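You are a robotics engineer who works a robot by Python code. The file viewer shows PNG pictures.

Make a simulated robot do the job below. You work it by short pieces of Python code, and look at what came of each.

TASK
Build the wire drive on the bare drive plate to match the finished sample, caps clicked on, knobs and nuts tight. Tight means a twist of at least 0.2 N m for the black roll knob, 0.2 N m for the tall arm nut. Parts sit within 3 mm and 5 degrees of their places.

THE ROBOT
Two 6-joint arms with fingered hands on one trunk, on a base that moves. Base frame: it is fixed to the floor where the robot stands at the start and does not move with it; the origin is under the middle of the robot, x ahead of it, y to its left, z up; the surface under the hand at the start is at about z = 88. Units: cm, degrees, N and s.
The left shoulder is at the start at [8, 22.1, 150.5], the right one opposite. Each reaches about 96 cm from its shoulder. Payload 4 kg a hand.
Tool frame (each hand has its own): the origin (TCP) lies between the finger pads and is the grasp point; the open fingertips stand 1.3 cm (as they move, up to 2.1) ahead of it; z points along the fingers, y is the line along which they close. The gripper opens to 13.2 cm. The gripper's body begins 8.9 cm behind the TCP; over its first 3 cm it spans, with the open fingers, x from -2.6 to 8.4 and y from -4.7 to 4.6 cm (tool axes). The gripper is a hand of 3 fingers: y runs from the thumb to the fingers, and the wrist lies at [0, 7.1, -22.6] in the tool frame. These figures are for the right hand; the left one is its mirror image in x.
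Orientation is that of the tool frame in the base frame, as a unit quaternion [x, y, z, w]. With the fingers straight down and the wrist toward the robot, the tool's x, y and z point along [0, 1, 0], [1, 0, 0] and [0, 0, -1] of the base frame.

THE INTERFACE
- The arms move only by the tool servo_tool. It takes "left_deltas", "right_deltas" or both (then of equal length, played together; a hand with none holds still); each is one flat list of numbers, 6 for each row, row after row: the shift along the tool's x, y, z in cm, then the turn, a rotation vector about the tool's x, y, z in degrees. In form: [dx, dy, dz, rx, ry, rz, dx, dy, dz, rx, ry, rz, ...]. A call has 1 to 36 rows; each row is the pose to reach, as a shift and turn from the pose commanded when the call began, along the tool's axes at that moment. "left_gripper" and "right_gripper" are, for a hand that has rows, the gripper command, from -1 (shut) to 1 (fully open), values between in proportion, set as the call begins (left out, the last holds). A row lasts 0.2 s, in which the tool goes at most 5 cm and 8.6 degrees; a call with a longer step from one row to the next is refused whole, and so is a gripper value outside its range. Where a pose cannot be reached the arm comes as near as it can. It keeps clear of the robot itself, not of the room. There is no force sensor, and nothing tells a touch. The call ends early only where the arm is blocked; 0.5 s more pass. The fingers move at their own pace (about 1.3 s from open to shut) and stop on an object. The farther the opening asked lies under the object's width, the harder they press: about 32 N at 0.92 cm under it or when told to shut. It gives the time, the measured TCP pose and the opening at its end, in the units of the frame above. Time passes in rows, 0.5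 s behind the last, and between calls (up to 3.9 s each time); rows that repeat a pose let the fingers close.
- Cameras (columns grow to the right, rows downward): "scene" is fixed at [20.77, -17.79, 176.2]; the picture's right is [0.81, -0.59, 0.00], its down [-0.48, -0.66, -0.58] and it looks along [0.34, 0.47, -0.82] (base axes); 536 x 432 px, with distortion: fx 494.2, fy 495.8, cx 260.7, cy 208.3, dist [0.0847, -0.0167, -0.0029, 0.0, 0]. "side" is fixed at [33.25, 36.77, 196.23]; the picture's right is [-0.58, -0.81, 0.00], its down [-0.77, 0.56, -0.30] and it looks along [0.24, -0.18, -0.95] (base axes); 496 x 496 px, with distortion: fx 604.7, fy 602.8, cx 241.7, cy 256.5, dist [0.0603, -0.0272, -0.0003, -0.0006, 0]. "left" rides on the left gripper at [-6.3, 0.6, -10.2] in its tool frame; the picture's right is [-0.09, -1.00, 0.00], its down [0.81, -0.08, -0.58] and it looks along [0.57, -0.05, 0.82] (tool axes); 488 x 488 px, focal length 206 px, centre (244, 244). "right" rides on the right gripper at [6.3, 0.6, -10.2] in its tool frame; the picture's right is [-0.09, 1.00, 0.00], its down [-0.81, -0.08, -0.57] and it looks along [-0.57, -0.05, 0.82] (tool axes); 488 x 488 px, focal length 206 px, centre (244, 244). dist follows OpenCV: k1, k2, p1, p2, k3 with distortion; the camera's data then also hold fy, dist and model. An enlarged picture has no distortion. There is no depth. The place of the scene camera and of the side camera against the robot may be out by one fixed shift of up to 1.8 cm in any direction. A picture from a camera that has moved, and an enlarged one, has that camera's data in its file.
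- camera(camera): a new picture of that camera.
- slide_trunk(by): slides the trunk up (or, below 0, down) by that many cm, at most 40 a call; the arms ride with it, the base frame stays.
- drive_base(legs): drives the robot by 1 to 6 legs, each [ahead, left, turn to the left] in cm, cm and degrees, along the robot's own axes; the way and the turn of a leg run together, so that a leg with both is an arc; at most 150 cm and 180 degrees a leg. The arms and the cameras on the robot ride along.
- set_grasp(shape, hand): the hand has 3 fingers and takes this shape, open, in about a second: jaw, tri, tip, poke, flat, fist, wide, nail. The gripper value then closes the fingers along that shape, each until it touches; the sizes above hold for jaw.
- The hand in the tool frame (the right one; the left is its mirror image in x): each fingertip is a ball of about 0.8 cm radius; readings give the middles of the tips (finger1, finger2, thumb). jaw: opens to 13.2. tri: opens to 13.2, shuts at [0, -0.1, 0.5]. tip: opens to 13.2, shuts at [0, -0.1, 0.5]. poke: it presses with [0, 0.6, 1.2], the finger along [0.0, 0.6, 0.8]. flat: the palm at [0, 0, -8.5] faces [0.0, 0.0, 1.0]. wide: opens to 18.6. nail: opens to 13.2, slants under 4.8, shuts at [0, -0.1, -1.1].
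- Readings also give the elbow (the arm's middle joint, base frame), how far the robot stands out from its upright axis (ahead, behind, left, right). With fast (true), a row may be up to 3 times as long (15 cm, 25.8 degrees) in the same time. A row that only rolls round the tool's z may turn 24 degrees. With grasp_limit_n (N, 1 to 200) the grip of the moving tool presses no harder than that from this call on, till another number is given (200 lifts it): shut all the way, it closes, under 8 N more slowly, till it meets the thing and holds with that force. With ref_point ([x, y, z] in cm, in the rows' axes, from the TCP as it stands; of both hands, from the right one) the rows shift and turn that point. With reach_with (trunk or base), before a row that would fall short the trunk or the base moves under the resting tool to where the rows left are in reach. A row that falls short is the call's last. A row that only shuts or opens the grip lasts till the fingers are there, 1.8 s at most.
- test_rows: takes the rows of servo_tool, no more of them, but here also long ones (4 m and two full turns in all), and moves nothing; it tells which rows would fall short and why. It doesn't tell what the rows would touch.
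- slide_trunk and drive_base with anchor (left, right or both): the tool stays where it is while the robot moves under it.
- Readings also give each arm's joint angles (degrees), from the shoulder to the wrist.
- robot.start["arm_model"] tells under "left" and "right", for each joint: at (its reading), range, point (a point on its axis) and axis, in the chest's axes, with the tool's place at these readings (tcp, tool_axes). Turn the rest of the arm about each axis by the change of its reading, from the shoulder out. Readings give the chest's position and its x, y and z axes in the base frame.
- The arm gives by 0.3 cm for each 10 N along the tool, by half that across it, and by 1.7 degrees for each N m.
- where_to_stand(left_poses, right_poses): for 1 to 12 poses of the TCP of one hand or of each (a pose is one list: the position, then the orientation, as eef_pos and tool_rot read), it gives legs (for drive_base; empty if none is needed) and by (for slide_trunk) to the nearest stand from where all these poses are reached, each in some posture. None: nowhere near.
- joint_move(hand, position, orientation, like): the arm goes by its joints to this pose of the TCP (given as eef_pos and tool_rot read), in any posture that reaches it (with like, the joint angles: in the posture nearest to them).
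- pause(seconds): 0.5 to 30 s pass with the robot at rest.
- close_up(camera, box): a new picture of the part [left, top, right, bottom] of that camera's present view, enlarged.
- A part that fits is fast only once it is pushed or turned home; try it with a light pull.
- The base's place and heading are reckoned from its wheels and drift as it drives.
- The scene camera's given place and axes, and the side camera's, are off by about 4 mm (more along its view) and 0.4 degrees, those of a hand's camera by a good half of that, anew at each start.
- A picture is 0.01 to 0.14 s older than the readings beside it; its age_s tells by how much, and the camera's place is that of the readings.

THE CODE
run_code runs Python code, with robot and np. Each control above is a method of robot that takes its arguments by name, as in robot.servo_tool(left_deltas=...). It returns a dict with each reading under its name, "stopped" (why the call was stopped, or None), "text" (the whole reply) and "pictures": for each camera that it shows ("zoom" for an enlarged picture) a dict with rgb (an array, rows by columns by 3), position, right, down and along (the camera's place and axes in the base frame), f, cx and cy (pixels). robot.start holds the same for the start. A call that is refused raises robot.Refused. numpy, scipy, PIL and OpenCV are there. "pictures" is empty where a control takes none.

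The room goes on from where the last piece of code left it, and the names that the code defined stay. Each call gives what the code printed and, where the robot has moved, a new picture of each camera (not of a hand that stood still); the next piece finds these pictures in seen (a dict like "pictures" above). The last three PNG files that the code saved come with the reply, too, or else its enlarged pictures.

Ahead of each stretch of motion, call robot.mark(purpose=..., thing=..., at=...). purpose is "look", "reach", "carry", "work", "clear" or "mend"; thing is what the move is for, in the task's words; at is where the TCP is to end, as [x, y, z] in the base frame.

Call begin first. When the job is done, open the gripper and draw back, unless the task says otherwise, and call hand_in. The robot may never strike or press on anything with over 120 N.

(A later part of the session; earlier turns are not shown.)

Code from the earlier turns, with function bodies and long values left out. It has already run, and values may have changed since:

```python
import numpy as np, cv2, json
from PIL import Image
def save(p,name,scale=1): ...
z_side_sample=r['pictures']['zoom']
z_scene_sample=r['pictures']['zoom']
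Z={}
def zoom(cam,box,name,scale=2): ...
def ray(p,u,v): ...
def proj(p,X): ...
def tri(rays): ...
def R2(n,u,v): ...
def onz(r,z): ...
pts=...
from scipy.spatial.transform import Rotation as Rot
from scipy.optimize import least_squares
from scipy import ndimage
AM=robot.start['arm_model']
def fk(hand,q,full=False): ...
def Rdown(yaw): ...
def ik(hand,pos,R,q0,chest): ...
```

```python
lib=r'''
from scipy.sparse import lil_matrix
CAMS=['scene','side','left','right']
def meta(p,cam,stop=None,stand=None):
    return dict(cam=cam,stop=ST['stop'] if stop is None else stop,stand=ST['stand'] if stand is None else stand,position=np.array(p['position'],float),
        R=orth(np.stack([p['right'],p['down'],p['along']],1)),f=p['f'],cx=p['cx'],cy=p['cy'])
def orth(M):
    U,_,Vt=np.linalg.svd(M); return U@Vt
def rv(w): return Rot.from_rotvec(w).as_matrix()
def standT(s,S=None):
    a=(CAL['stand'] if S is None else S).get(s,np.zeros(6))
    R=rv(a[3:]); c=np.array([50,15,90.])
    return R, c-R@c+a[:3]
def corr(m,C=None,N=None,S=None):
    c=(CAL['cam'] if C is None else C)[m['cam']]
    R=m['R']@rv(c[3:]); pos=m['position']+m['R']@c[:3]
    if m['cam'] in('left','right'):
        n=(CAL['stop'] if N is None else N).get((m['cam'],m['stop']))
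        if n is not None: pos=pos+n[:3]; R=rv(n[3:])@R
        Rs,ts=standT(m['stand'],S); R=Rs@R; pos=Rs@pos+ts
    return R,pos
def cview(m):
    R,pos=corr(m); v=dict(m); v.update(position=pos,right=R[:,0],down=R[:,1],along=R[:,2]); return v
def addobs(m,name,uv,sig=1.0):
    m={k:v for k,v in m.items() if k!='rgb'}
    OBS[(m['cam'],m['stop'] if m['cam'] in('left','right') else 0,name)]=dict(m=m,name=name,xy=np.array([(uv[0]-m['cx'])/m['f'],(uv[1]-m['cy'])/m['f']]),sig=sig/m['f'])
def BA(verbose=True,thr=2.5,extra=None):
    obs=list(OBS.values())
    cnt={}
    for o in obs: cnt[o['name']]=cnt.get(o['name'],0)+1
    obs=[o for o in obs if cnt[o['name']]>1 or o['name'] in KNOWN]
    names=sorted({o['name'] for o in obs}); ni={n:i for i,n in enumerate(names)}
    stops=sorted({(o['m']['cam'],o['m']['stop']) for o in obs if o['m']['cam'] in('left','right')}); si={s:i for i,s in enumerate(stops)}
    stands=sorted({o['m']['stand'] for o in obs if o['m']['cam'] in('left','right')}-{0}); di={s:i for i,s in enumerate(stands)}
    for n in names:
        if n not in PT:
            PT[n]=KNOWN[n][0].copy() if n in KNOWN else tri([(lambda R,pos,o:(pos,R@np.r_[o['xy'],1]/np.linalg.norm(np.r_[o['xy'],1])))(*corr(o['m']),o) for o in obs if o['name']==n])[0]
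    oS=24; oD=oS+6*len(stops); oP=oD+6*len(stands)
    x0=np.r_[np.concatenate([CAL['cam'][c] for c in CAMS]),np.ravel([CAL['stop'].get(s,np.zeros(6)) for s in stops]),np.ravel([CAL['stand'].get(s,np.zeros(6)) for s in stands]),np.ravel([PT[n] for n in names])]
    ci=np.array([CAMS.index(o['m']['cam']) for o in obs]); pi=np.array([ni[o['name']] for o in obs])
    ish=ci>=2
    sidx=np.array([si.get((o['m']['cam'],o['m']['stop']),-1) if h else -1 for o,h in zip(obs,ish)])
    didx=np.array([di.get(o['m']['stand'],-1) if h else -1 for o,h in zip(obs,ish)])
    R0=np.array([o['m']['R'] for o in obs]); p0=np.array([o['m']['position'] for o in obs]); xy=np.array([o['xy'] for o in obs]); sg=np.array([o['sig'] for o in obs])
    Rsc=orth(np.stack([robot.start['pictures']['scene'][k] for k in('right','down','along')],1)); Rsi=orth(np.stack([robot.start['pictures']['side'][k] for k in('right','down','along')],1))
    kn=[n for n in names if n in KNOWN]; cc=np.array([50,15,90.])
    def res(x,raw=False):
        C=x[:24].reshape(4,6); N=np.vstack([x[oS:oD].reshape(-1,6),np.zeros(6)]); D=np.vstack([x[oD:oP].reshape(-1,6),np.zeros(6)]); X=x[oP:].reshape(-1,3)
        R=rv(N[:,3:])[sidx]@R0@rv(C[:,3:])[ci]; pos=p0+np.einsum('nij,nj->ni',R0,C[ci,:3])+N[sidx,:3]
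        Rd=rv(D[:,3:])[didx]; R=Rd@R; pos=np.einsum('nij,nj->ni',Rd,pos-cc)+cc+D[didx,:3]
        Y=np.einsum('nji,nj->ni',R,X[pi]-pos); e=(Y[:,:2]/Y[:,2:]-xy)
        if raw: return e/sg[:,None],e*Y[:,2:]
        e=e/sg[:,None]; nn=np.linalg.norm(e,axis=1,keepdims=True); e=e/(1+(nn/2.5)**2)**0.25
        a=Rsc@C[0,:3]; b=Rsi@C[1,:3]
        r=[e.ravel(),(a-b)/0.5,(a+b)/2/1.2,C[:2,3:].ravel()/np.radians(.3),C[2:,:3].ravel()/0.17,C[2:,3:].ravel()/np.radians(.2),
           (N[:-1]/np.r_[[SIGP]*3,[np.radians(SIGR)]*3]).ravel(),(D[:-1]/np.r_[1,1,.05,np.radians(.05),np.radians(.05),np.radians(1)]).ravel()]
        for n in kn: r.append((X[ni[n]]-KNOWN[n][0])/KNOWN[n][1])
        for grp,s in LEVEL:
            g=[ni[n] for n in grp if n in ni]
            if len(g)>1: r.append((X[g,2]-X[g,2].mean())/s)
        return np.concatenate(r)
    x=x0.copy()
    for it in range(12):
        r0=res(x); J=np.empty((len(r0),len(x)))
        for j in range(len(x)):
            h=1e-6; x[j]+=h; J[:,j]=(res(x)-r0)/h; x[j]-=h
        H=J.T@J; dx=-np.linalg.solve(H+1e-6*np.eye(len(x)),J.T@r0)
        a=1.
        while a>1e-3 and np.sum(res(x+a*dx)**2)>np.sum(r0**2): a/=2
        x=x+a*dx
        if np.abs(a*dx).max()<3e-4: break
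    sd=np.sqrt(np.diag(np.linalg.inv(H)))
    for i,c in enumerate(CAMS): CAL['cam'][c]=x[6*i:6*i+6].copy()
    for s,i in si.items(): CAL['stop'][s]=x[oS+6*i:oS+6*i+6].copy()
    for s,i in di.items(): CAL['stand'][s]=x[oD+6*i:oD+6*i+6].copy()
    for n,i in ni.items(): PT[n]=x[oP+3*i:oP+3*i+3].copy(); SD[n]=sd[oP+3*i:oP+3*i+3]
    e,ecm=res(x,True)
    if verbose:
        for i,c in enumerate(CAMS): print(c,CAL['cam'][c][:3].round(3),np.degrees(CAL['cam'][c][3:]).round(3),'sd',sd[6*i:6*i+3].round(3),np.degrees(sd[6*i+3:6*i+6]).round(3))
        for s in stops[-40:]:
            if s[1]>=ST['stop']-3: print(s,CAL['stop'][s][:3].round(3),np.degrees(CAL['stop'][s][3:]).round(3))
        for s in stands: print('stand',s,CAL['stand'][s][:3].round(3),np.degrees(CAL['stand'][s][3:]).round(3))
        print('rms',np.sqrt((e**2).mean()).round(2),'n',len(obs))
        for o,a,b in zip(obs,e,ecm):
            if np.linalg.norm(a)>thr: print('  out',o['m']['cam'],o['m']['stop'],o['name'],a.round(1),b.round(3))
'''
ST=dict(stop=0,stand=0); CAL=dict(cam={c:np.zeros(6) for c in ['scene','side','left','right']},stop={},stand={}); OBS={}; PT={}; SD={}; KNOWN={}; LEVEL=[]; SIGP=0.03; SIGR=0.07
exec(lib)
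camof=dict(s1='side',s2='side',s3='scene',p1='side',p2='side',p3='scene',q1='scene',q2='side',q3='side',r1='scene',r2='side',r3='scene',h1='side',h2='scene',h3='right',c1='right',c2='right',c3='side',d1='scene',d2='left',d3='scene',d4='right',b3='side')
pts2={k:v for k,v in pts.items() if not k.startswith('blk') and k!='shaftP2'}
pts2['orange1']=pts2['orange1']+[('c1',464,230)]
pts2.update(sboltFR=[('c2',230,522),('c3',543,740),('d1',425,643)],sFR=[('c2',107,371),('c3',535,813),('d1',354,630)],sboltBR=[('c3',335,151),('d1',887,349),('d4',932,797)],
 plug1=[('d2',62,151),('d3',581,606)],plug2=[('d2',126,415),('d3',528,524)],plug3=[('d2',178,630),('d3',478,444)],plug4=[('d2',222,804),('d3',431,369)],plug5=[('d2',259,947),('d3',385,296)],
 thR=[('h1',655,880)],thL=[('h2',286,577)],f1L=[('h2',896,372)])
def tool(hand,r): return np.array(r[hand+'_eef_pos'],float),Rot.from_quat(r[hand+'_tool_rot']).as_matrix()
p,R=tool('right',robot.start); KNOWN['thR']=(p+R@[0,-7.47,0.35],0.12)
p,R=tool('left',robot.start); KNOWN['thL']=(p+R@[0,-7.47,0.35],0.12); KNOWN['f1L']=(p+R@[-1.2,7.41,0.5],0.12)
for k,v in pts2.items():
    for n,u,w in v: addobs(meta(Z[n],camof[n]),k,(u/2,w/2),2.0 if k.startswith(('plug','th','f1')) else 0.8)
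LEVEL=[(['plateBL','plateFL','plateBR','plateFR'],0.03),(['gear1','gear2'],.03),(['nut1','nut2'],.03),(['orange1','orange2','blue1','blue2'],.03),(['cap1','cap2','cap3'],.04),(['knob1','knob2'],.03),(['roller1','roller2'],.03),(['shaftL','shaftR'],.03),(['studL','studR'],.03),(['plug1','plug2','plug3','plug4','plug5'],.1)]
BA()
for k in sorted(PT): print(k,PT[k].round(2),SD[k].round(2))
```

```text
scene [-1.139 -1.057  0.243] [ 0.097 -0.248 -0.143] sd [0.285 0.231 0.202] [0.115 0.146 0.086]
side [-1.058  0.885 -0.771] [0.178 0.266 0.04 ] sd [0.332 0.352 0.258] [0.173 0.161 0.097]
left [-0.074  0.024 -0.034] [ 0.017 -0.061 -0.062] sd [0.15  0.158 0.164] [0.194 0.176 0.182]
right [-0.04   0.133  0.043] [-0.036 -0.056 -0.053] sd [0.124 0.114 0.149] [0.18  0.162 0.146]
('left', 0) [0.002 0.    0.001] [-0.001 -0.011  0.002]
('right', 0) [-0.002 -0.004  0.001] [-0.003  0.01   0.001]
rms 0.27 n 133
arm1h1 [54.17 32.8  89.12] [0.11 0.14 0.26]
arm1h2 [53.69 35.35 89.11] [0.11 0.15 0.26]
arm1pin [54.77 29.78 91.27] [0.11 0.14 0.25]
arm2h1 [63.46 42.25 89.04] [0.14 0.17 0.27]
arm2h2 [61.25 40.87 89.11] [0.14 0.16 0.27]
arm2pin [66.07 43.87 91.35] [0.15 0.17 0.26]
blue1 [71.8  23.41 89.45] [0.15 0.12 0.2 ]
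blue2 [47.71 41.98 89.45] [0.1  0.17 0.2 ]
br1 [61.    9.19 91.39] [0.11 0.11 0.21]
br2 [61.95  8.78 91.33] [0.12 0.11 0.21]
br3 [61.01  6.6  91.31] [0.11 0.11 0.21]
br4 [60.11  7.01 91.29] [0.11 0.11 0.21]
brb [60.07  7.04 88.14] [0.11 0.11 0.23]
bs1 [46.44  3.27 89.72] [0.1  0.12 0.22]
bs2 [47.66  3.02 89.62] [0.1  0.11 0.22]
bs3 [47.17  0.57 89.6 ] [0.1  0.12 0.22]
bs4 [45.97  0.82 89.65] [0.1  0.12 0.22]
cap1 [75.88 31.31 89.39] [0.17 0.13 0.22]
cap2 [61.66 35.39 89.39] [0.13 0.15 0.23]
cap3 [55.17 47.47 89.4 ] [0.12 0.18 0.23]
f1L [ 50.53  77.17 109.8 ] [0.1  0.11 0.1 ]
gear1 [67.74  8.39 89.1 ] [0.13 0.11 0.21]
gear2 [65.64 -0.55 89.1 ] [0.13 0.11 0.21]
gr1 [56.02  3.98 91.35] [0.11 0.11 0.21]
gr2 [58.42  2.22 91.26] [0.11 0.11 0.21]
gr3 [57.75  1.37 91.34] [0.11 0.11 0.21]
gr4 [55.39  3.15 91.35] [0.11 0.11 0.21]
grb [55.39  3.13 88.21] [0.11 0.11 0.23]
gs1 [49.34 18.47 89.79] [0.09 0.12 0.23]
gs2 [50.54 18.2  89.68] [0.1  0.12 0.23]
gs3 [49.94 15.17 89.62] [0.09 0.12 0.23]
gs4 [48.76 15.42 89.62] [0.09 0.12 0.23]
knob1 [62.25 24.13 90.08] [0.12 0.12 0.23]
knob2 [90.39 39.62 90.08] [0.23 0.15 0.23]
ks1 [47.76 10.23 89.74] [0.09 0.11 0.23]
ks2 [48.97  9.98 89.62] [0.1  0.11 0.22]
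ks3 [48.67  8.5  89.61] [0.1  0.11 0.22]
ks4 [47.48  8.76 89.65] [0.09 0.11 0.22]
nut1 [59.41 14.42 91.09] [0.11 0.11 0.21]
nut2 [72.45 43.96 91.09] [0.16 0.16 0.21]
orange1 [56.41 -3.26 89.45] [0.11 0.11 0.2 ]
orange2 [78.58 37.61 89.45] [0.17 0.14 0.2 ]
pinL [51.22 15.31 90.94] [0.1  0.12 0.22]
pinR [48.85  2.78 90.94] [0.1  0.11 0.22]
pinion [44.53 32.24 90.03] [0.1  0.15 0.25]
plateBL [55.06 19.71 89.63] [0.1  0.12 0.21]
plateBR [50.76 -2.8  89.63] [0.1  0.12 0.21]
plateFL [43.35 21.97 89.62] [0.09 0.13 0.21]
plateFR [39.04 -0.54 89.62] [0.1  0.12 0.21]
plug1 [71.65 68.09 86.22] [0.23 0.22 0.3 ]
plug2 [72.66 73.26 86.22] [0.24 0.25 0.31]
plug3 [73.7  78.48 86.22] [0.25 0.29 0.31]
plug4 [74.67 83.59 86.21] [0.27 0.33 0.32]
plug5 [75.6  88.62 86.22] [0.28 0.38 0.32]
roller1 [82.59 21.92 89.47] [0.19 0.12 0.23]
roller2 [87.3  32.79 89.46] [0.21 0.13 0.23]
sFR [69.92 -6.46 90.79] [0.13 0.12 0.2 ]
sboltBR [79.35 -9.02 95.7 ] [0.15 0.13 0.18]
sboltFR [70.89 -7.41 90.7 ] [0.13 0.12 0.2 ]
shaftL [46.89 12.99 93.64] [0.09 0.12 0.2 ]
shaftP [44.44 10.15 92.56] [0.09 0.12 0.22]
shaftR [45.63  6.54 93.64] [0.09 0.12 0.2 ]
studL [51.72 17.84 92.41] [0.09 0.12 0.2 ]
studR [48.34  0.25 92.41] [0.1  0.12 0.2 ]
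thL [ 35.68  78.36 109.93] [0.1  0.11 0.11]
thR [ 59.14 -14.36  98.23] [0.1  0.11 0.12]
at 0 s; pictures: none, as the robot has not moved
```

```python
def V(n): return cview(meta(Z[n],camof[n],0,0))
def R2(n,u,v): return ray(V(n),u/2,v/2)
camof.update(sa='side',sb='scene'); Z['sa']=z_side_sample; Z['sb']=z_scene_sample
sp={
'FR':[('c3',535,813),('d1',354,630)],
'BR':[('c3',283,107),('d1',909,276)],
'BL':[('sa',104,426),('s3',394,61)],
'FL':[('sa',252,766),('sb',224,302)],
'nutL':[('s1',179,545),('s3',307,162)],
'pinL':[('s1',309,482),('s3',407,302)],
'capL':[('s1',528,399),('s3',484,379)],
'capR':[('s2',313,417),('s3',695,640)],
'capP':[('s1',863,680),('s3',339,683)],
'knobL':[('s1',636,647),('s3',310,482)],
'shaftL':[('s1',630,646),('s3',312,488)],
'knobR':[('s2',418,664),('s3',515,746)],
'shaftR':[('s2',411,664),('s3',518,753)],
'g1':[('s1',213,697),('s3',226,258)],
'g2':[('s1',396,624),('s3',311,363)],
'g3':[('s1',373,558),('s3',355,334)],
'k1':[('s1',719,478),('s3',477,570)],
'k2':[('s1',806,450),('s3',516,621)],
'k3':[('s1',783,387),('s3',559,593)],
'k4':[('s1',696,415),('s3',519,542)],
'b1':[('c3',154,534),('d1',472,190)],
'b2':[('c3',286,480),('d1',551,292)],
'rollerR':[('s2',291,421),('s3',705,660)],
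'rollerL':[('s1',510,401),('s3',494,401)],
'blueL':[('s1',607,646),('s3',330,512)],
'blueR':[('s2',383,665),('d1',299,104)],
}
SP={}
for k,v in sp.items(): SP[k],e=tri([R2(*a) for a in v]); print(k,SP[k].round(2),np.round(e,2))
o=(SP['FR']+SP['BR']+SP['FL']+SP['BL'])/4
eu=SP['FR']+SP['BR']-SP['FL']-SP['BL'];eu/=np.linalg.norm(eu); ev=SP['BR']+SP['BL']-SP['FL']-SP['FR']; ev-=eu*(ev@eu); ev/=np.linalg.norm(ev); ew=np.cross(eu,ev)
print('sample');
for k in SP: print(k,((SP[k]-o)@np.stack([eu,ev,ew],1)).round(2))
def plateframe():
    o=(PT['plateFR']+PT['plateBR']+PT['plateFL']+PT['plateBL'])/4
    eu=PT['plateFR']+PT['plateBR']-PT['plateFL']-PT['plateBL'];eu[2]=0;eu/=np.linalg.norm(eu)
    return o,np.stack([eu,np.cross([0,0,1],eu),[0,0,1]],1)
PO,PR=plateframe(); print(PO,np.degrees(np.arctan2(PR[1,1],PR[0,1])))
for k in sorted(PT):
    if k[:2] in('gs','ks','bs','pl','sh','st') and not k.startswith('plug') or k in('pinL','pinR'): print(k,((PT[k]-PO)@PR).round(2))
```

```text
FR [69.92 -6.46 90.81] [0.03 0.03]
BR [80.05 -8.38 96.74] [0.04 0.04]
BL [84.4  14.07 96.77] [0.06 0.06]
FL [74.1  15.82 91.28] [0.14 0.14]
nutL [79.39 12.56 98.77] [0.02 0.02]
pinL [80.24  9.76 96.39] [0.01 0.01]
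capL [78.53  6.94 98.44] [0.03 0.03]
capR [77.25  0.49 98.51] [0.01 0.01]
capP [73.22  4.6  95.26] [0.02 0.02]
knobL [74.85  7.63 97.19] [0.04 0.04]
shaftL [75.03  7.6  96.86] [0.02 0.02]
knobR [73.61  1.19 97.23] [0.03 0.03]
shaftR [73.82  1.13 96.84] [0.02 0.02]
g1 [78.35 12.85 95.96] [0.02 0.02]
g2 [77.73  9.96 96.08] [0.05 0.05]
g3 [78.58  9.76 96.62] [0.05 0.05]
k1 [76.88  4.62 95.98] [0.01 0.01]
k2 [76.45  3.33 96.17] [0.03 0.03]
k3 [77.28  3.15 96.65] [0.01 0.01]
k4 [77.7   4.45 96.47] [0.02 0.02]
b1 [75.39 -2.36 96.09] [0.02 0.02]
b2 [74.97 -4.65 96.03] [0.02 0.02]
rollerR [77.93  0.33 97.31] [0.01 0.01]
rollerL [79.19  6.81 97.26] [0.01 0.01]
blueL [75.86  7.43 95.42] [0.04 0.04]
blueR [74.63  0.95 95.4 ] [0.01 0.01]
sample
FR [11.42 -5.95 -0.11]
BR [11.35  5.95  0.11]
BL [-11.52   5.9   -0.11]
FL [-11.25  -5.9    0.11]
nutL [-9.12  2.8   3.9 ]
pinL [-6.5   2.86  1.18]
capL [-3.43  2.86  3.56]
capR [3.14 2.89 3.71]
capP [-0.1  -2.84  3.11]
knobL [-3.41 -1.02  4.27]
shaftL [-3.41 -1.01  3.89]
knobR [ 3.15 -0.98  4.38]
shaftR [ 3.17 -0.98  3.93]
g1 [-9.18  0.51  1.95]
g2 [-6.23  0.52  2.12]
g3 [-6.2   1.55  2.17]
k1 [-0.81  0.65  2.  ]
k2 [0.53 0.59 2.27]
k3 [0.54 1.57 2.28]
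k4 [-0.81  1.63  2.03]
b1 [6.32 0.61 2.25]
b2 [8.64 0.6  2.21]
rollerR [3.18 2.93 2.32]
rollerL [-3.41  2.89  2.2 ]
blueL [-3.38 -0.96  2.23]
blueR [ 3.21 -0.94  2.27]
[47.05215271  9.58494932 89.62479534] -10.824133974971362
bs1 [6.32 0.59 0.09]
bs2 [ 6.33  1.83 -0.01]
bs3 [ 8.83  1.8  -0.02]
bs4 [8.81 0.59 0.03]
gs1 [-9.16  0.58  0.16]
gs2 [-9.12  1.81  0.06]
gs3 [-6.03  1.79 -0.  ]
gs4 [-6.06  0.58 -0.01]
ks1 [-0.77  0.58  0.11]
ks2 [-0.75  1.81 -0.  ]
ks3 [ 0.76  1.79 -0.01]
ks4 [0.73 0.58 0.02]
pinL [-6.41  3.02  1.31]
pinR [6.35 3.05 1.31]
plateBL [-11.45   5.97   0.  ]
plateBR [11.47  5.96  0.  ]
plateFL [-11.47  -5.97  -0.  ]
plateFR [ 1.145e+01 -5.960e+00 -1.000e-02]
shaftL [-3.31 -0.8   4.02]
shaftP [-0.06 -2.67  2.94]
shaftR [ 3.26 -0.82  4.01]
studL [-8.99  3.04  2.79]
studR [8.92 3.02 2.78]
at 0 s; pictures: none, as the robot has not moved
```

```python
def fkchain(hand):
    m=AM[hand]; ax=[np.array(a)/max(np.linalg.norm(a),1e-9) for a in m['axis']]; pt=[np.array(p) for p in m['point']]
    return ax,pt
def rotax(a,t):
    K=np.array([[0,-a[2],a[1]],[a[2],0,-a[0]],[-a[1],a[0],0]]); return np.eye(3)+np.sin(t)*K+(1-np.cos(t))*K@K
_CH={h:fkchain(h) for h in AM}; _T={h:orth(np.array(AM[h]['tool_axes']).T) for h in AM}; IDX=[0,1,3,4,5,6]
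def fkJ(hand,q):
    ax,pt=_CH[hand]; at=AM[hand]['at']; R=np.eye(3); t=np.zeros(3); A=[];Pp=[]
    for i in IDX:
        A.append(R@ax[i]); Pp.append(R@pt[i]+t); Ri=rotax(ax[i],np.radians(q[i]-at[i])); t=R@(pt[i]-Ri@pt[i])+t; R=R@Ri
    p=R@np.array(AM[hand]['tcp'])+t; A=np.array(A);Pp=np.array(Pp)
    return p,R@_T[hand],np.vstack([np.cross(A,p-Pp).T,A.T*30]),Pp
def ikfast(hand,p,R,q0,n=40):
    q=np.array(q0,float)
    for it in range(n):
        pp,RR,J,_=fkJ(hand,q); e=np.r_[p-pp,30*Rot.from_matrix(R@RR.T).as_rotvec()]
        if np.linalg.norm(e)<0.01: break
        d=np.degrees(J.T@np.linalg.solve(J@J.T+0.5*np.eye(6),e)); d*=min(1,20/np.abs(d).max()); q[IDX]+=d; q[3]=max(q[3],3)
    return q,np.linalg.norm(e)
def margin(hand,q):
    r=np.array(AM[hand]['range'])[IDX]; m=np.minimum(q[IDX]-r[:,0],r[:,1]-q[IDX]); m[2]-=8; return m.min()
def inchest(stand,tr,p,R):
    Rb=Rot.from_euler('z',stand[2],degrees=True).as_matrix(); c=np.array([stand[0],stand[1],150.4+tr])+Rb@[0.5,0.3,0]
    return Rb.T@(np.array(p)-c),Rb.T@R
def yawok(hand,stand,tr,p,yaws,mg=2):
    out=[];q=np.array([0,20,0,70,0,-90,0.])
    for y in yaws:
        pc,Rc=inchest(stand,tr,p,Rdown(y)); q,e=ikfast(hand,pc,Rc,q)
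        if e>0.05: q,e=ikfast(hand,pc,Rc,[0,20,0,70,0,-90,q[6]],80)
        qq=q.copy(); qq[6]=(qq[6]+180)%360-180
        out.append(e<0.05 and margin(hand,qq)>mg)
        if e>0.05: q=np.array([0,20,0,70,0,-90,q[6]])
    return out
yaws=np.arange(-180,180,10)
def show(hand,stand,tr,p,name): print(f'{hand[0]} {name:7s} {tr:4d}',''.join(('#' if o else '.')+('|' if y in(-100,-10,80) else '') for o,y in zip(yawok(hand,stand,tr,p,yaws),yaws)))
for stand in [(0,0,0),(6,5,-20),(9,8,-11)]:
    print(stand)
    for hand in ['left','right']:
        for tr in [7,0,-10]:
            show(hand,stand,tr,[47,9.6,92],'plate')
    for tr in [-10,-20]:
        for n,p in [('knob2',[90.4,39.6,90]),('roller2',[87.3,32.8,89.5]),('blk',[80.5,43,91])]: show('left',stand,tr,p,n)
```

```text
(0, 0, 0)
l plate      7 #########|###......|....#####|#######.#
l plate      0 #########|#........|......###|#######.#
l plate    -10 #######..|.........|........#|#######..
r plate      7 ####.####|#########|#########|#########
r plate      0 ####.####|########.|.........|.########
r plate    -10 ####.####|#####....|.........|....#####
l knob2    -10 .........|.........|.........|.........
l roller2  -10 .........|.........|.........|.........
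l blk      -10 .........|.........|.........|.........
l knob2    -20 .........|.........|.........|.........
l roller2  -20 .........|.........|.........|.........
l blk      -20 #..###...|.........|.........|.......##
(6, 5, -20)
l plate      7 #########|#........|....#####|######.##
l plate      0 ########.|.........|......###|######.##
l plate    -10 ######...|.........|........#|######..#
r plate      7 ###..####|#########|#########|#########
r plate      0 ###..####|#######..|.........|.########
r plate    -10 ###..####|####.....|.........|...######
l knob2    -10 #..###...|.........|.........|......###
l roller2  -10 #.#######|#........|.........|..#######
l blk      -10 ##.######|######...|........#|#########
l knob2    -20 #..######|.........|.........|...######
l roller2  -20 ..#######|###......|........#|#########
l blk      -20 #..######|####.....|.........|.########
(9, 8, -11)
l plate      7 #########|.........|...######|#####.###
l plate      0 #######..|.........|.....####|#####..##
l plate    -10 #####....|.........|.......##|#####..##
r plate      7 ###..####|########.|.........|#########
r plate      0 ###..####|######...|.........|..#######
r plate    -10 ###..####|####.....|.........|....#####
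l knob2    -10 #.#####..|.........|.........|.....####
l roller2  -10 ..#######|#........|.........|.########
l blk      -10 #..######|#######..|......###|#########
l knob2    -20 #.#######|#........|.........|..#######
l roller2  -20 ..#######|###......|.......##|#########
l blk      -20 #..######|###......|.........|.########
at 0 s; pictures: none, as the robot has not moved
```

```python
for stand in [(7,8,-18),(7,10,-22),(8,6,-22)]:
    print(stand)
    for n,p in [('shaftL',[46.9,13,94.5]),('shaftR',[45.6,6.5,94.5]),('studL',[51.7,17.8,94.5]),('studR',[48.3,0.2,94.5])]:
        show('right',stand,7,p,n); show('left',stand,7,p,n); show('left',stand,0,p,n)
    for n,p in [('knob2',[90.4,39.6,90]),('roller2',[87.3,32.8,89.5]),('blk',[80.5,43,91]),('roller1',[82.6,22,89.5])]: show('left',stand,-10,p,n)
    for n,p in [('gear1',[67.7,8.4,89]),('gear2',[65.6,-.5,89]),('brass',[61,8,91]),('green',[57,2.7,91])]: show('right',stand,0,p,n); show('left',stand,0,p,n)
print(onz(R2('d3',998,455),85.5),onz(R2('d3',918,342),85.5),onz(R2('d3',890,312),85.5),onz(R2('d3',783,172),85.5))
print('table corner',onz(R2('r3',873,32),88.1),onz(R2('p1',0,150),88.1),onz(R2('p1',375,0),88.1))
zoom('side',[155,35,315,195],'e1'); camof['e1']='side'
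zoom('scene',[420,135,536,280],'e2'); camof['e2']='scene'
zoom('side',[30,205,113,288],'e3'); camof['e3']='side'
```

```text
(7, 8, -18)
r shaftL     7 ###..####|#########|........#|#########
l shaftL     7 #########|.........|....#####|######.##
l shaftL     0 #######..|.........|......###|######.##
r shaftR     7 ###.#####|#######..|.........|#########
l shaftR     7 ########.|.........|...######|#####.###
l shaftR     0 ######...|.........|.....####|#####.###
r studL      7 ####.####|########.|.........|#########
l studL      7 #########|#........|.....####|#######.#
l studL      0 #########|.........|.......##|#######..
r studR      7 ##.######|######...|........#|#########
l studR      7 ########.|.........|..#######|####..###
l studR      0 ######...|.........|....#####|####..###
l knob2    -10 #.#####..|.........|.........|.....####
l roller2  -10 ..#######|#........|.........|.########
l blk      -10 #..######|#######..|......###|#########
l roller1  -10 .########|####.....|.....####|########.
r gear1      0 ##.#####.|.........|.........|......###
l gear1      0 #########|###......|...######|#######.#
r gear2      0 #..######|###......|.........|.########
l gear2      0 #########|###......|#########|######.##
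r brass      0 ##..#####|######...|.........|#########
l brass      0 #########|.........|.....####|######..#
r green      0 ##.######|#######..|.......##|#########
l green      0 ########.|.........|....#####|#####..##
(7, 10, -22)
r shaftL     7 ###.#####|#########|........#|#########
l shaftL     7 #########|.........|....#####|######.##
l shaftL     0 #######..|.........|......###|######.##
r shaftR     7 ###.#####|#######..|.........|#########
l shaftR     7 ########.|.........|...######|#####.###
l shaftR     0 ######...|.........|....#####|#####.###
r studL      7 ###..####|########.|.........|#########
l studL      7 #########|#........|.....####|#######.#
l studL      0 ########.|.........|.......##|#######.#
r studR      7 ##.######|######...|........#|#########
l studR      7 ########.|.........|..#######|####.####
l studR      0 ######...|.........|....#####|####..###
l knob2    -10 #.######.|.........|.........|....#####
l roller2  -10 ..#######|##.......|.........|#########
l blk      -10 #..######|#####....|........#|#########
l roller1  -10 .########|######...|...######|########.
r gear1      0 ##.####..|.........|.........|.......##
l gear1      0 #########|##.......|...######|#######.#
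r gear2      0 #.#######|#........|.........|..#######
l gear2      0 #########|##.......|.########|#####..##
r brass      0 ##.######|#####....|.........|#########
l brass      0 #########|.........|....#####|######..#
r green      0 ##.######|#######..|......###|#########
l green      0 ########.|.........|....#####|#####..##
(8, 6, -22)
r shaftL     7 ####.####|#########|#......##|#########
l shaftL     7 #########|.........|.....####|#######.#
l shaftL     0 ########.|.........|......###|######..#
r shaftR     7 ###.#####|#######..|.........|#########
l shaftR     7 ########.|.........|...######|#####.###
l shaftR     0 ######...|.........|.....####|#####.###
r studL      7 ####.####|#######..|.........|..#######
l studL      7 #########|##.......|......###|########.
l studL      0 #########|.........|........#|########.
r studR      7 ##.######|######...|........#|#########
l studR      7 ########.|.........|...######|#####.###
l studR      0 ######...|.........|....#####|####..###
l knob2    -10 #..######|.........|.........|....#####
l roller2  -10 #.#######|###......|.........|#########
l blk      -10 ##.######|######...|........#|#########
l roller1  -10 .########|####.....|......###|#########
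r gear1      0 ##.####..|.........|.........|........#
l gear1      0 #########|##.......|....#####|#######.#
r gear2      0 #..######|##.......|.........|..#######
l gear2      0 #########|#........|...######|######.##
r brass      0 ##..#####|#####....|.........|.########
l brass      0 #########|.........|.....####|#######.#
r green      0 ##.######|########.|......###|#########
l green      0 ########.|.........|....#####|######.##
[90.77965481 66.2804852  85.5       ] [92.43983323 73.82605845 85.5       ] [92.66743655 76.07301343 85.5       ] [94.61643886 86.44768512 85.5       ]
table corner [95.53299327 43.08505096 88.1       ] [95.27240296 42.31343239 88.1       ] [92.6799937  29.20769545 88.1       ]
at 0 s; pictures: e1.png, e2.png, e3.png
```

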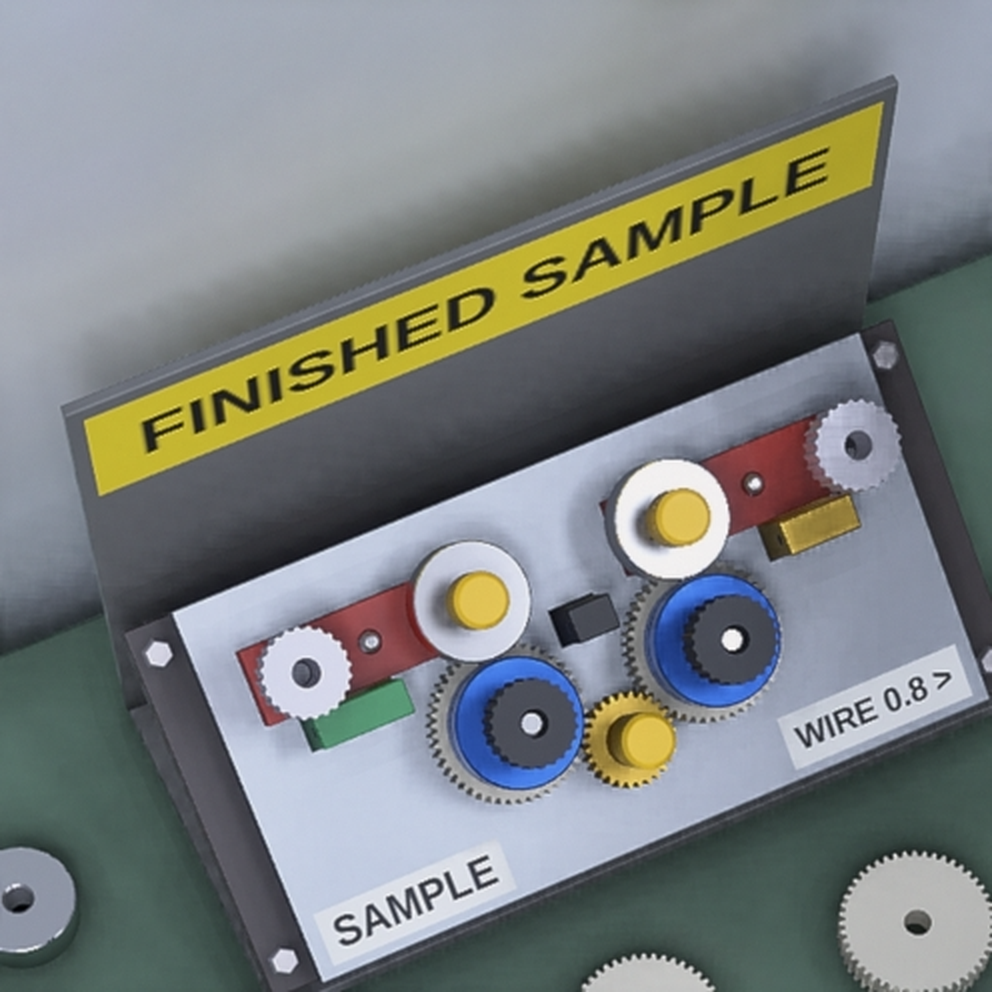

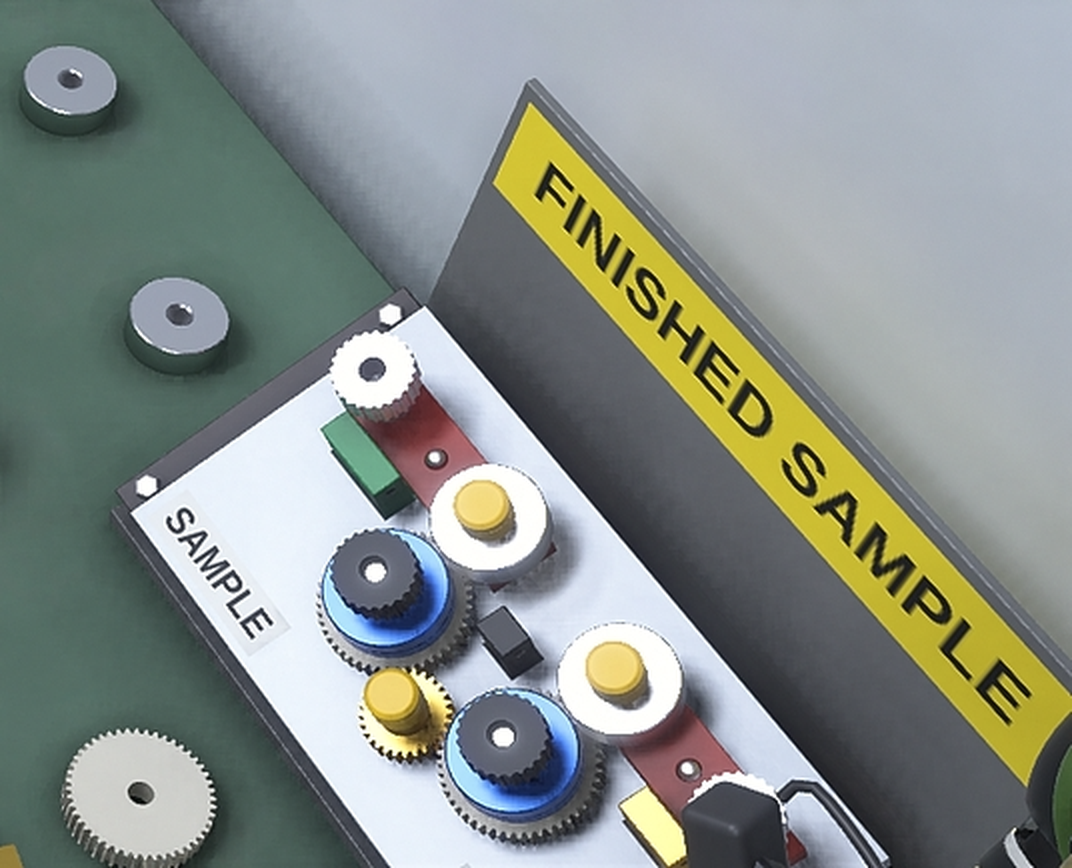

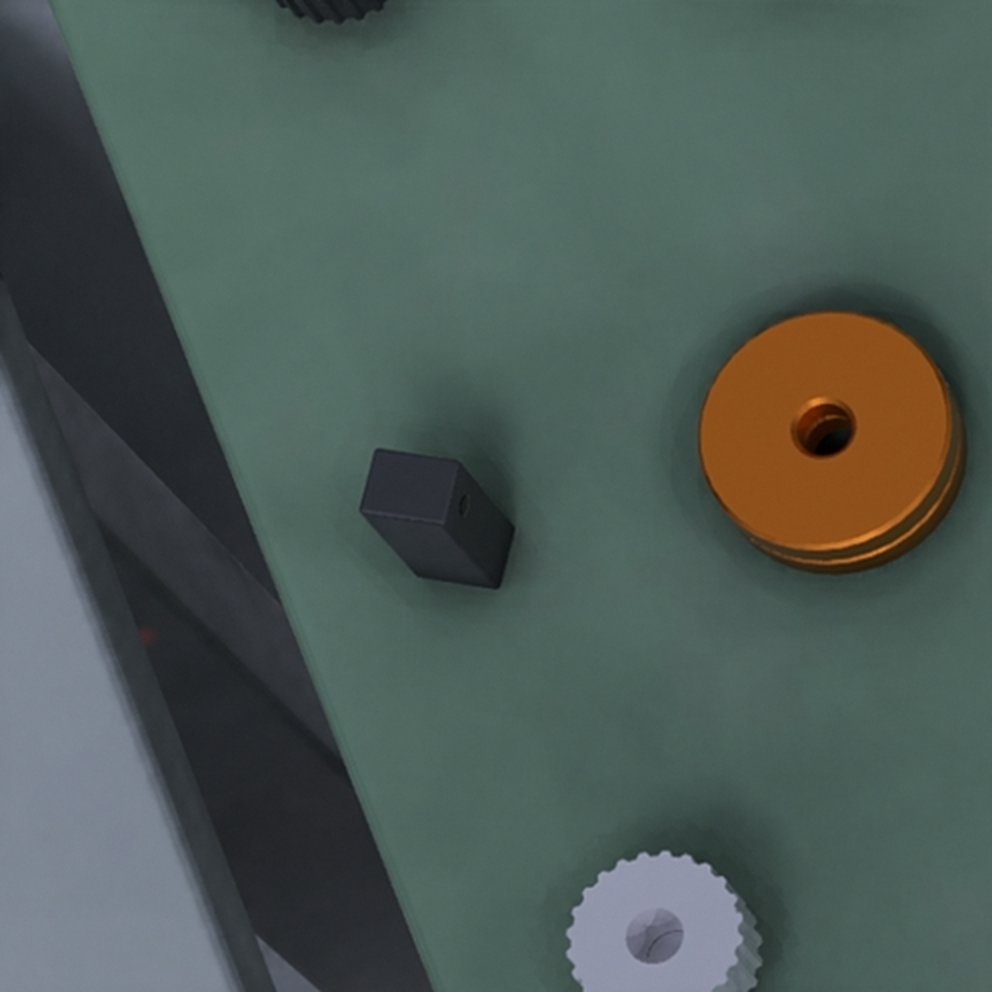

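```python
lib2=r'''
CUR={}
def curview(cam):
    key=(cam,ST['stop'])
    if CUR.get('k'+cam)!=key:
        p=robot.camera(camera=cam)['pictures'][cam]; m=meta(p,cam); m['rgb']=np.asarray(p['rgb']); m['dist']=p.get('dist'); CUR[cam]=m; CUR['k'+cam]=key; CUR['z'+cam]=[]
    return CUR[cam]
def grab(cam,X,half=1.5,minw=None,reuse=True):
    m=curview(cam); v=cview(m); H,W=m['rgb'].shape[:2]
    X=np.asarray(X,float); Y=(X-v['position'])@np.stack([v['right'],v['down'],v['along']],1)
    if Y[2]<1: return None
    x=Y[:2]/Y[2]
    if m['dist'] is not None: x=x*(1+m['dist'][0]*(x@x)+m['dist'][1]*(x@x)**2)
    u=m['cx']+m['f']*x[0]; w=m['cy']+m['f']*x[1]
    if not(3<u<W-3 and 3<w<H-3): return None
    hp=half*m['f']/Y[2]*np.sqrt(1+x@x)
    bw=max(W/6 if minw is None else minw,2*hp*W/min(W,H)); bw=min(bw,W); bh=bw*H/W
    if reuse:
        for b,g in CUR['z'+cam]:
            if b[2]-b[0]<=bw*1.2 and max(u-hp,0)>=b[0] and min(u+hp,W)<=b[2] and max(w-hp,0)>=b[1] and min(w+hp,H)<=b[3]: return g
    l=np.clip(u-bw/2,0,W-bw); t=np.clip(w-bh/2,0,H-bh); box=[int(round(l)),int(round(t)),int(round(l+bw)),int(round(t+bh))]
    p=robot.close_up(camera=cam,box=box)['pictures']['zoom']; g=meta(p,cam); g['rgb']=np.asarray(p['rgb'])
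    g['sm']=cv2.GaussianBlur(g['rgb'].astype(np.float32),(0,0),0.9); g['sm']=np.sqrt(g['sm']+8)*16
    CUR['z'+cam].append((box,g)); return g
def samp(img,uv):
    sh=uv.shape[:-1]; uv=uv.reshape(-1,2)-0.5
    o=np.stack([ndimage.map_coordinates(img[:,:,c],[uv[:,1],uv[:,0]],order=1,mode='nearest') for c in range(3)],-1)
    return o.reshape(*sh,3)
def gprof(g,uv,n,d):
    s=np.arange(-d-1,d+1.01,0.5); t=np.stack([-n[:,1],n[:,0]],1)
    pr=sum(samp(g['sm'],uv[:,None]+s[None,:,None]*n[:,None]+k*t[:,None]) for k in(-1,0,1))/3
    gr=np.linalg.norm(pr[:,2:]-pr[:,:-2],axis=2); return s[1:-1],gr
def edgept(g,uv,n,d,minG=2.0):
    s,gr=gprof(g,uv,n,d); w=np.exp(-0.5*(s/(0.8*d))**2)
    pk=(gr[:,1:-1]>=gr[:,2:])&(gr[:,1:-1]>=gr[:,:-2]); sc=np.where(pk,np.sqrt(gr[:,1:-1])*w[1:-1],0); i=sc.argmax(1)+1; k=np.arange(len(uv))
    a,b,c=gr[k,i-1],gr[k,i],gr[k,i+1]; off=s[i]+0.5*0.5*(a-c)/np.minimum(a-2*b+c,-1e-6)
    H,W=g['rgb'].shape[:2]
    ok=(sc.max(1)>0)&(b>minG)&(uv[:,0]>3)&(uv[:,0]<W-3)&(uv[:,1]>3)&(uv[:,1]<H-3)
    return uv+off[:,None]*n,ok,b
def curve2d(v,Xs,Ts):
    uv=proj(v,Xs); t=proj(v,Xs+1e-3*Ts)-uv; t/=np.linalg.norm(t,axis=1,keepdims=True); return uv,np.stack([t[:,1],-t[:,0]],1)
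def bestshift(g,uv,n,S):
    if 'gx' not in g:
        g['gx']=cv2.Sobel(g['sm'],cv2.CV_32F,1,0)/4; g['gy']=cv2.Sobel(g['sm'],cv2.CV_32F,0,1)/4
    H,W=g['rgb'].shape[:2]; S=int(S); d=np.arange(-S,S+1)
    U=np.floor(uv[:,0])[:,None,None].astype(int)+d[None,None,:]; Vv=np.floor(uv[:,1])[:,None,None].astype(int)+d[None,:,None]
    U,Vv=np.broadcast_arrays(np.clip(U,0,W-1),np.clip(Vv,0,H-1))
    G=np.linalg.norm(g['gx'][Vv,U]*n[:,0,None,None,None]+g['gy'][Vv,U]*n[:,1,None,None,None],axis=-1)
    sc=np.sqrt(np.minimum(G,25)).mean(0); sc=sc*(1-0.08*(d[None]**2+d[:,None]**2)/max(S,1)**2); j,i=np.unravel_index(sc.argmax(),sc.shape); return np.array([d[i],d[j]],float)
def circ(c,r,N=72,R=None,a0=0,a1=360):
    a=np.radians(np.linspace(a0,a1,N,endpoint=False)); X=np.stack([np.cos(a),np.sin(a),0*a],1); T=np.stack([-np.sin(a),np.cos(a),0*a],1)
    if R is not None: X=X@R.T; T=T@R.T
    return np.asarray(c)+r*X,T
def seg(a,b,N=16,m=0.12):
    a=np.asarray(a,float);b=np.asarray(b,float); s=np.linspace(m,1-m,N)[:,None]; return a+(b-a)*s,np.tile((b-a)/np.linalg.norm(b-a),(N,1))
def cat(*cs): return np.vstack([c[0] for c in cs]),np.vstack([c[1] for c in cs])
def rect(c,lx,ly,R,N=16):
    k=[np.asarray(c)+R@[sx*lx/2,sy*ly/2,0] for sx,sy in[(-1,-1),(1,-1),(1,1),(-1,1)]]
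    return cat(*[seg(k[i],k[(i+1)%4],N) for i in range(4)])
def fitmodel(gs,model,x0,prior,S=0,ds=(5,3,2.5),mask=None,minG=2.0):
    # gs: views; model(x)->(X,T); prior: sigmas round x0
    x0=np.array(x0,float); x=x0.copy(); vs=[cview(g) for g in gs]; prior=np.array(prior,float)
    for it,d in enumerate(ds):
        X,T=model(x); E=[]
        for g,v in zip(gs,vs):
            uv,n=curve2d(v,X,T); mk=np.ones(len(X),bool) if mask is None else mask(g,v,X)
            if it==0 and S>0 and mk.any(): uv=uv+bestshift(g,uv[mk],n[mk],S)
            e,ok,b=edgept(g,uv,n,d,minG); E.append((e,n,ok&mk))
        def res(x):
            X,T=model(x); r=[((proj(v,X)-e)*n).sum(1)[ok] for v,(e,n,ok) in zip(vs,E)]
            return np.concatenate(r)
        def res2(x,c):
            r=res(x); return np.r_[np.sign(r)*np.sqrt(c*c*np.log1p((r/c)**2))/1.0,(x-x0)/prior]
        if it==0: x=least_squares(lambda x:np.r_[res(x)/3,(x-x0)/prior],x,x_scale=prior).x
        x=least_squares(res2,x,args=(1.5 if it==0 else 0.7,),x_scale=prior).x
    r=res(x); X,T=model(x)
    info=dict(inl=float((np.abs(r)<1).sum()/max(1,len(X)*len(gs))),med=float(np.median(np.abs(r))) if len(r) else 9,E=E,X=X,gs=gs,vs=vs)
    return x,info
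def ov(info,k=0,size=330,pad=25):
    g=info['gs'][k]; uv=proj(info['vs'][k],info['X']); H,W=g['rgb'].shape[:2]
    uu=np.clip(uv,0,[W,H]); c=(uu.min(0)+uu.max(0))/2; h=(uu.max(0)-uu.min(0)).max()/2+pad; s=size/(2*h)
    M=np.array([[s,0,-(c[0]-h-0.5)*s-0.5],[0,s,-(c[1]-h-0.5)*s-0.5]]); im=cv2.warpAffine(np.ascontiguousarray(g['rgb']).astype(np.uint8),M,(size,size),flags=cv2.INTER_CUBIC)
    e,n,ok=info['E'][k]; rr=np.abs(((uv-e)*n).sum(1))
    for p,o,r in zip(uv,ok,rr):
        q=((p-c+h)*s-0.5)*16; cv2.circle(im,(int(q[0]),int(q[1])),18,(0,255,0) if o and r<1 else (255,0,255),-1,cv2.LINE_AA,4)
    return im
def sheet(ims,name,labels=None,cols=4):
    if not ims: return
    s=ims[0].shape[0]; cols=min(cols,len(ims)); rows=-(-len(ims)//cols); o=np.zeros((rows*s,cols*s,3),np.uint8)
    for i,im in enumerate(ims):
        im=im.copy()
        if labels: cv2.putText(im,labels[i],(3,14),0,0.45,(255,255,0),1,cv2.LINE_AA)
        o[i//cols*s:i//cols*s+s,i%cols*s:i%cols*s+s]=im
    Image.fromarray(o).save(name)
def Rz(a): return Rot.from_euler('z',a,degrees=True).as_matrix()
def lm(cam,name,Scm=0.12):
    # measure one landmark; LM[name]=('c',r) circle or ('r',lx,ly,yaw) rectangle, all level
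    L=LM[name]; c=PT[name].copy(); half=(L[1] if L[0]=='c' else np.hypot(L[1],L[2])/2)+0.3+Scm
    g=grab(cam,c,half)
    if g is None: return None
    v=cview(g); dist=np.linalg.norm(c-v['position']); ppc=g['f']/((c-v['position'])@v['along']); S=min(45,max(3,Scm*ppc))
    if L[0]=='c':
        x,info=fitmodel([g],lambda x:circ(c+[x[0],x[1],0],x[2],60),[0,0,L[1]],[1,1,.03],S)
    else:
        x,info=fitmodel([g],lambda x:rect(c+[x[0],x[1],0],x[2],x[3],Rz(x[4])),[0,0,L[1],L[2],L[3]],[1,1,.05,.05,2],S)
    info.update(x=x,uv=proj(v,c+[x[0],x[1],0])[0],g=g,name=name,ppc=ppc)
    return info
def survey(cam,names,Scm=0.12,add=True,minin=0.6,fn=None,size=220,cols=6,quiet=False):
    out={};ims=[];lb=[]
    for n in names:
        i=lm(cam,n,Scm)
        if i is None: continue
        good=i['inl']>=minin
        if not quiet: print(cam,n,i['x'].round(3),'inl %.2f'%i['inl'],'' if good else 'REJ')
        if good:
            out[n]=i
            if add: addobs(i['g'],n,i['uv'],max(0.4,0.008*i['ppc'])/i['inl']**2)
        ims.append(ov(i,0,size,15)); lb.append(n+('' if good else ' X'))
    if fn: sheet(ims,fn,lb,cols)
    return out
def flush():
    Image.fromarray(np.zeros((2,2,3),np.uint8)).save('_.png')
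'''
exec(lib2)
PYAW=-100.82
for k,pre in [('slotG','gs'),('slotK','ks'),('slotB','bs')]: PT[k]=np.mean([PT[pre+str(i)] for i in range(1,5)],0); PT[k][2]=89.62
PT['brass']=np.mean([PT['br%d'%i] for i in range(1,5)],0); PT['green']=np.mean([PT['gr%d'%i] for i in range(1,5)],0)
bk=[onz(R2('e3',*a),91.3) for a in[(376,449),(458,461),(444,524),(361,512)]]; PT['blk']=np.mean(bk,0); d=bk[1]-bk[0]+bk[2]-bk[3]; print(PT['blk'],np.linalg.norm(d)/2,np.linalg.norm(bk[0]-bk[3]),np.degrees(np.arctan2(d[1],d[0])))
ang=lambda d:np.degrees(np.arctan2(d[1],d[0]))
LM=dict(slotG=('r',3.1,1.2,PYAW),slotK=('r',1.5,1.2,PYAW),slotB=('r',2.5,1.2,PYAW),
 shaftL=('c',.36),shaftR=('c',.36),shaftP=('c',.26),studL=('c',.36),studR=('c',.36),pinL=('c',.17),pinR=('c',.17),
 gear1=('c',.44),gear2=('c',.44),nut1=('c',.46),nut2=('c',.46),knob1=('c',.44),knob2=('c',.44),roller1=('c',.46),roller2=('c',.46),
 blue1=('c',.5),blue2=('c',.5),orange1=('c',.5),orange2=('c',.5),pinion=('c',.48),arm1h1=('c',.36),arm1h2=('c',.46),arm2h1=('c',.36),arm2h2=('c',.46),
 cap1=('c',.74),cap2=('c',.74),cap3=('c',.74),
 brass=('r',2.4,1.05,ang(PT['br3']-PT['br2'])),green=('r',3.0,1.05,ang(PT['gr2']-PT['gr1'])),blk=('r',1.4,1.05,ang(d)))
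a=survey('side',list(LM),add=False,fn='a.png'); b=survey('scene',list(LM),add=False,fn='b.png')
```

```text
[80.67824917 43.28683676 91.3       ] 1.2988213472573442 1.0329597151781968 -134.35379019401088
side slotG [ 4.00000e-03 -7.00000e-03  3.07200e+00  1.16600e+00 -1.00792e+02] inl 1.00 
side slotK [ 1.10000e-02 -2.00000e-03  1.47800e+00  1.16600e+00 -1.00716e+02] inl 1.00 
side slotB [-9.00000e-03 -8.00000e-03  2.47800e+00  1.16600e+00 -1.00833e+02] inl 1.00 
side shaftL [-0.046  0.028  0.389] inl 0.92 
side shaftR [-0.017  0.019  0.391] inl 0.95 
side shaftP [-0.017 -0.034  0.242] inl 0.93 
side studL [-0.062  0.062  0.356] inl 0.72 
side studR [-0.024  0.004  0.387] inl 0.93 
side pinL [ 0.017 -0.04   0.158] inl 0.85 
side pinR [-0.006 -0.048  0.164] inl 0.92 
side gear1 [-0.017  0.005  0.422] inl 1.00 
side gear2 [-0.013  0.013  0.421] inl 1.00 
side nut1 [-0.02   0.008  0.429] inl 0.83 
side nut2 [-0.022  0.018  0.429] inl 1.00 
side knob1 [-0.006 -0.002  0.421] inl 1.00 
side knob2 [0.013 0.014 0.42 ] inl 1.00 
side roller1 [-0.065  0.022  0.439] inl 0.73 
side roller2 [-0.042  0.02   0.431] inl 0.97 
side blue1 [-0.057  0.014  0.438] inl 0.90 
side blue2 [0.007 0.03  0.46 ] inl 0.77 
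side orange1 [-0.004 -0.04   0.484] inl 0.77 
side orange2 [-0.058  0.009  0.44 ] inl 0.87 
side pinion [ 0.021 -0.014  0.422] inl 0.98 
side arm1h1 [0.    0.013 0.341] inl 1.00 
side arm1h2 [0.007 0.002 0.438] inl 1.00 
side arm2h1 [-0.028 -0.004  0.344] inl 1.00 
side arm2h2 [-0.014 -0.011  0.441] inl 1.00 
side cap1 [0.006 0.005 0.844] inl 0.95 
side cap2 [-0.024 -0.042  0.778] inl 0.77 
side cap3 [0.083 0.094 0.758] inl 0.72 
side brass [-1.90000e-02  2.40000e-02  2.38900e+00  1.08200e+00 -1.13077e+02] inl 1.00 
side green [-1.8000e-02 -8.0000e-03  2.9780e+00  1.0500e+00 -3.6895e+01] inl 1.00 
side blk [ 4.00000e-03 -4.00000e-03  1.35600e+00  1.05800e+00 -1.34157e+02] inl 1.00 
scene slotG [ 1.40000e-02  1.20000e-02  3.08600e+00  1.17300e+00 -1.00869e+02] inl 1.00 
scene slotK [ 1.900e-02  1.300e-02  1.491e+00  1.174e+00 -1.009e+02] inl 1.00 
scene slotB [ 8.00000e-03  8.00000e-03  2.48600e+00  1.17400e+00 -1.00827e+02] inl 1.00 
scene shaftL [-0.069  0.028  0.346] inl 0.65 
scene shaftR [-0.065 -0.041  0.361] inl 0.80 
scene shaftP [-0.005 -0.049  0.249] inl 0.85 
scene studL [-0.043 -0.049  0.385] inl 0.90 
scene studR [-0.04  -0.082  0.375] inl 0.88 
scene pinL [ 0.033 -0.012  0.16 ] inl 0.85 
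scene pinR [ 0.012 -0.025  0.163] inl 0.87 
scene gear1 [-0.01  -0.023  0.424] inl 1.00 
scene gear2 [ 0.001 -0.018  0.425] inl 1.00 
scene nut1 [-0.005 -0.015  0.427] inl 1.00 
scene nut2 [-0.02  -0.02   0.422] inl 1.00 
scene knob1 [-0.002 -0.024  0.42 ] inl 1.00 
scene knob2 [-0.    -0.042  0.418] inl 1.00 
scene roller1 [-0.105 -0.051  0.455] inl 0.75 
scene roller2 [-0.059 -0.061  0.43 ] inl 1.00 
scene blue1 [-0.057 -0.062  0.44 ] inl 0.85 
scene blue2 [-0.031 -0.058  0.436] inl 0.98 
scene orange1 [-0.006 -0.007  0.504] inl 0.98 
scene orange2 [-0.071 -0.074  0.434] inl 1.00 
scene pinion [-0.01  -0.036  0.439] inl 0.98 
scene arm1h1 [-0.017 -0.027  0.345] inl 1.00 
scene arm1h2 [-0.029 -0.023  0.445] inl 1.00 
scene arm2h1 [-0.027 -0.006  0.342] inl 1.00 
scene arm2h2 [-0.028 -0.04   0.443] inl 1.00 
scene cap1 [0.075 0.04  0.726] inl 0.72 
scene cap2 [ 0.007 -0.006  0.838] inl 1.00 
scene cap3 [-0.008 -0.006  0.838] inl 0.95 
scene brass [ 8.00000e-03  7.00000e-03  2.37300e+00  1.07600e+00 -1.12864e+02] inl 1.00 
scene green [ 2.0000e-02 -3.0000e-03  2.9700e+00  1.0740e+00 -3.6921e+01] inl 0.95 
scene blk [ 9.00000e-03 -5.50000e-02  1.35200e+00  1.04200e+00 -1.35368e+02] inl 0.88
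at 0 s; pictures: a.png, b.png
```

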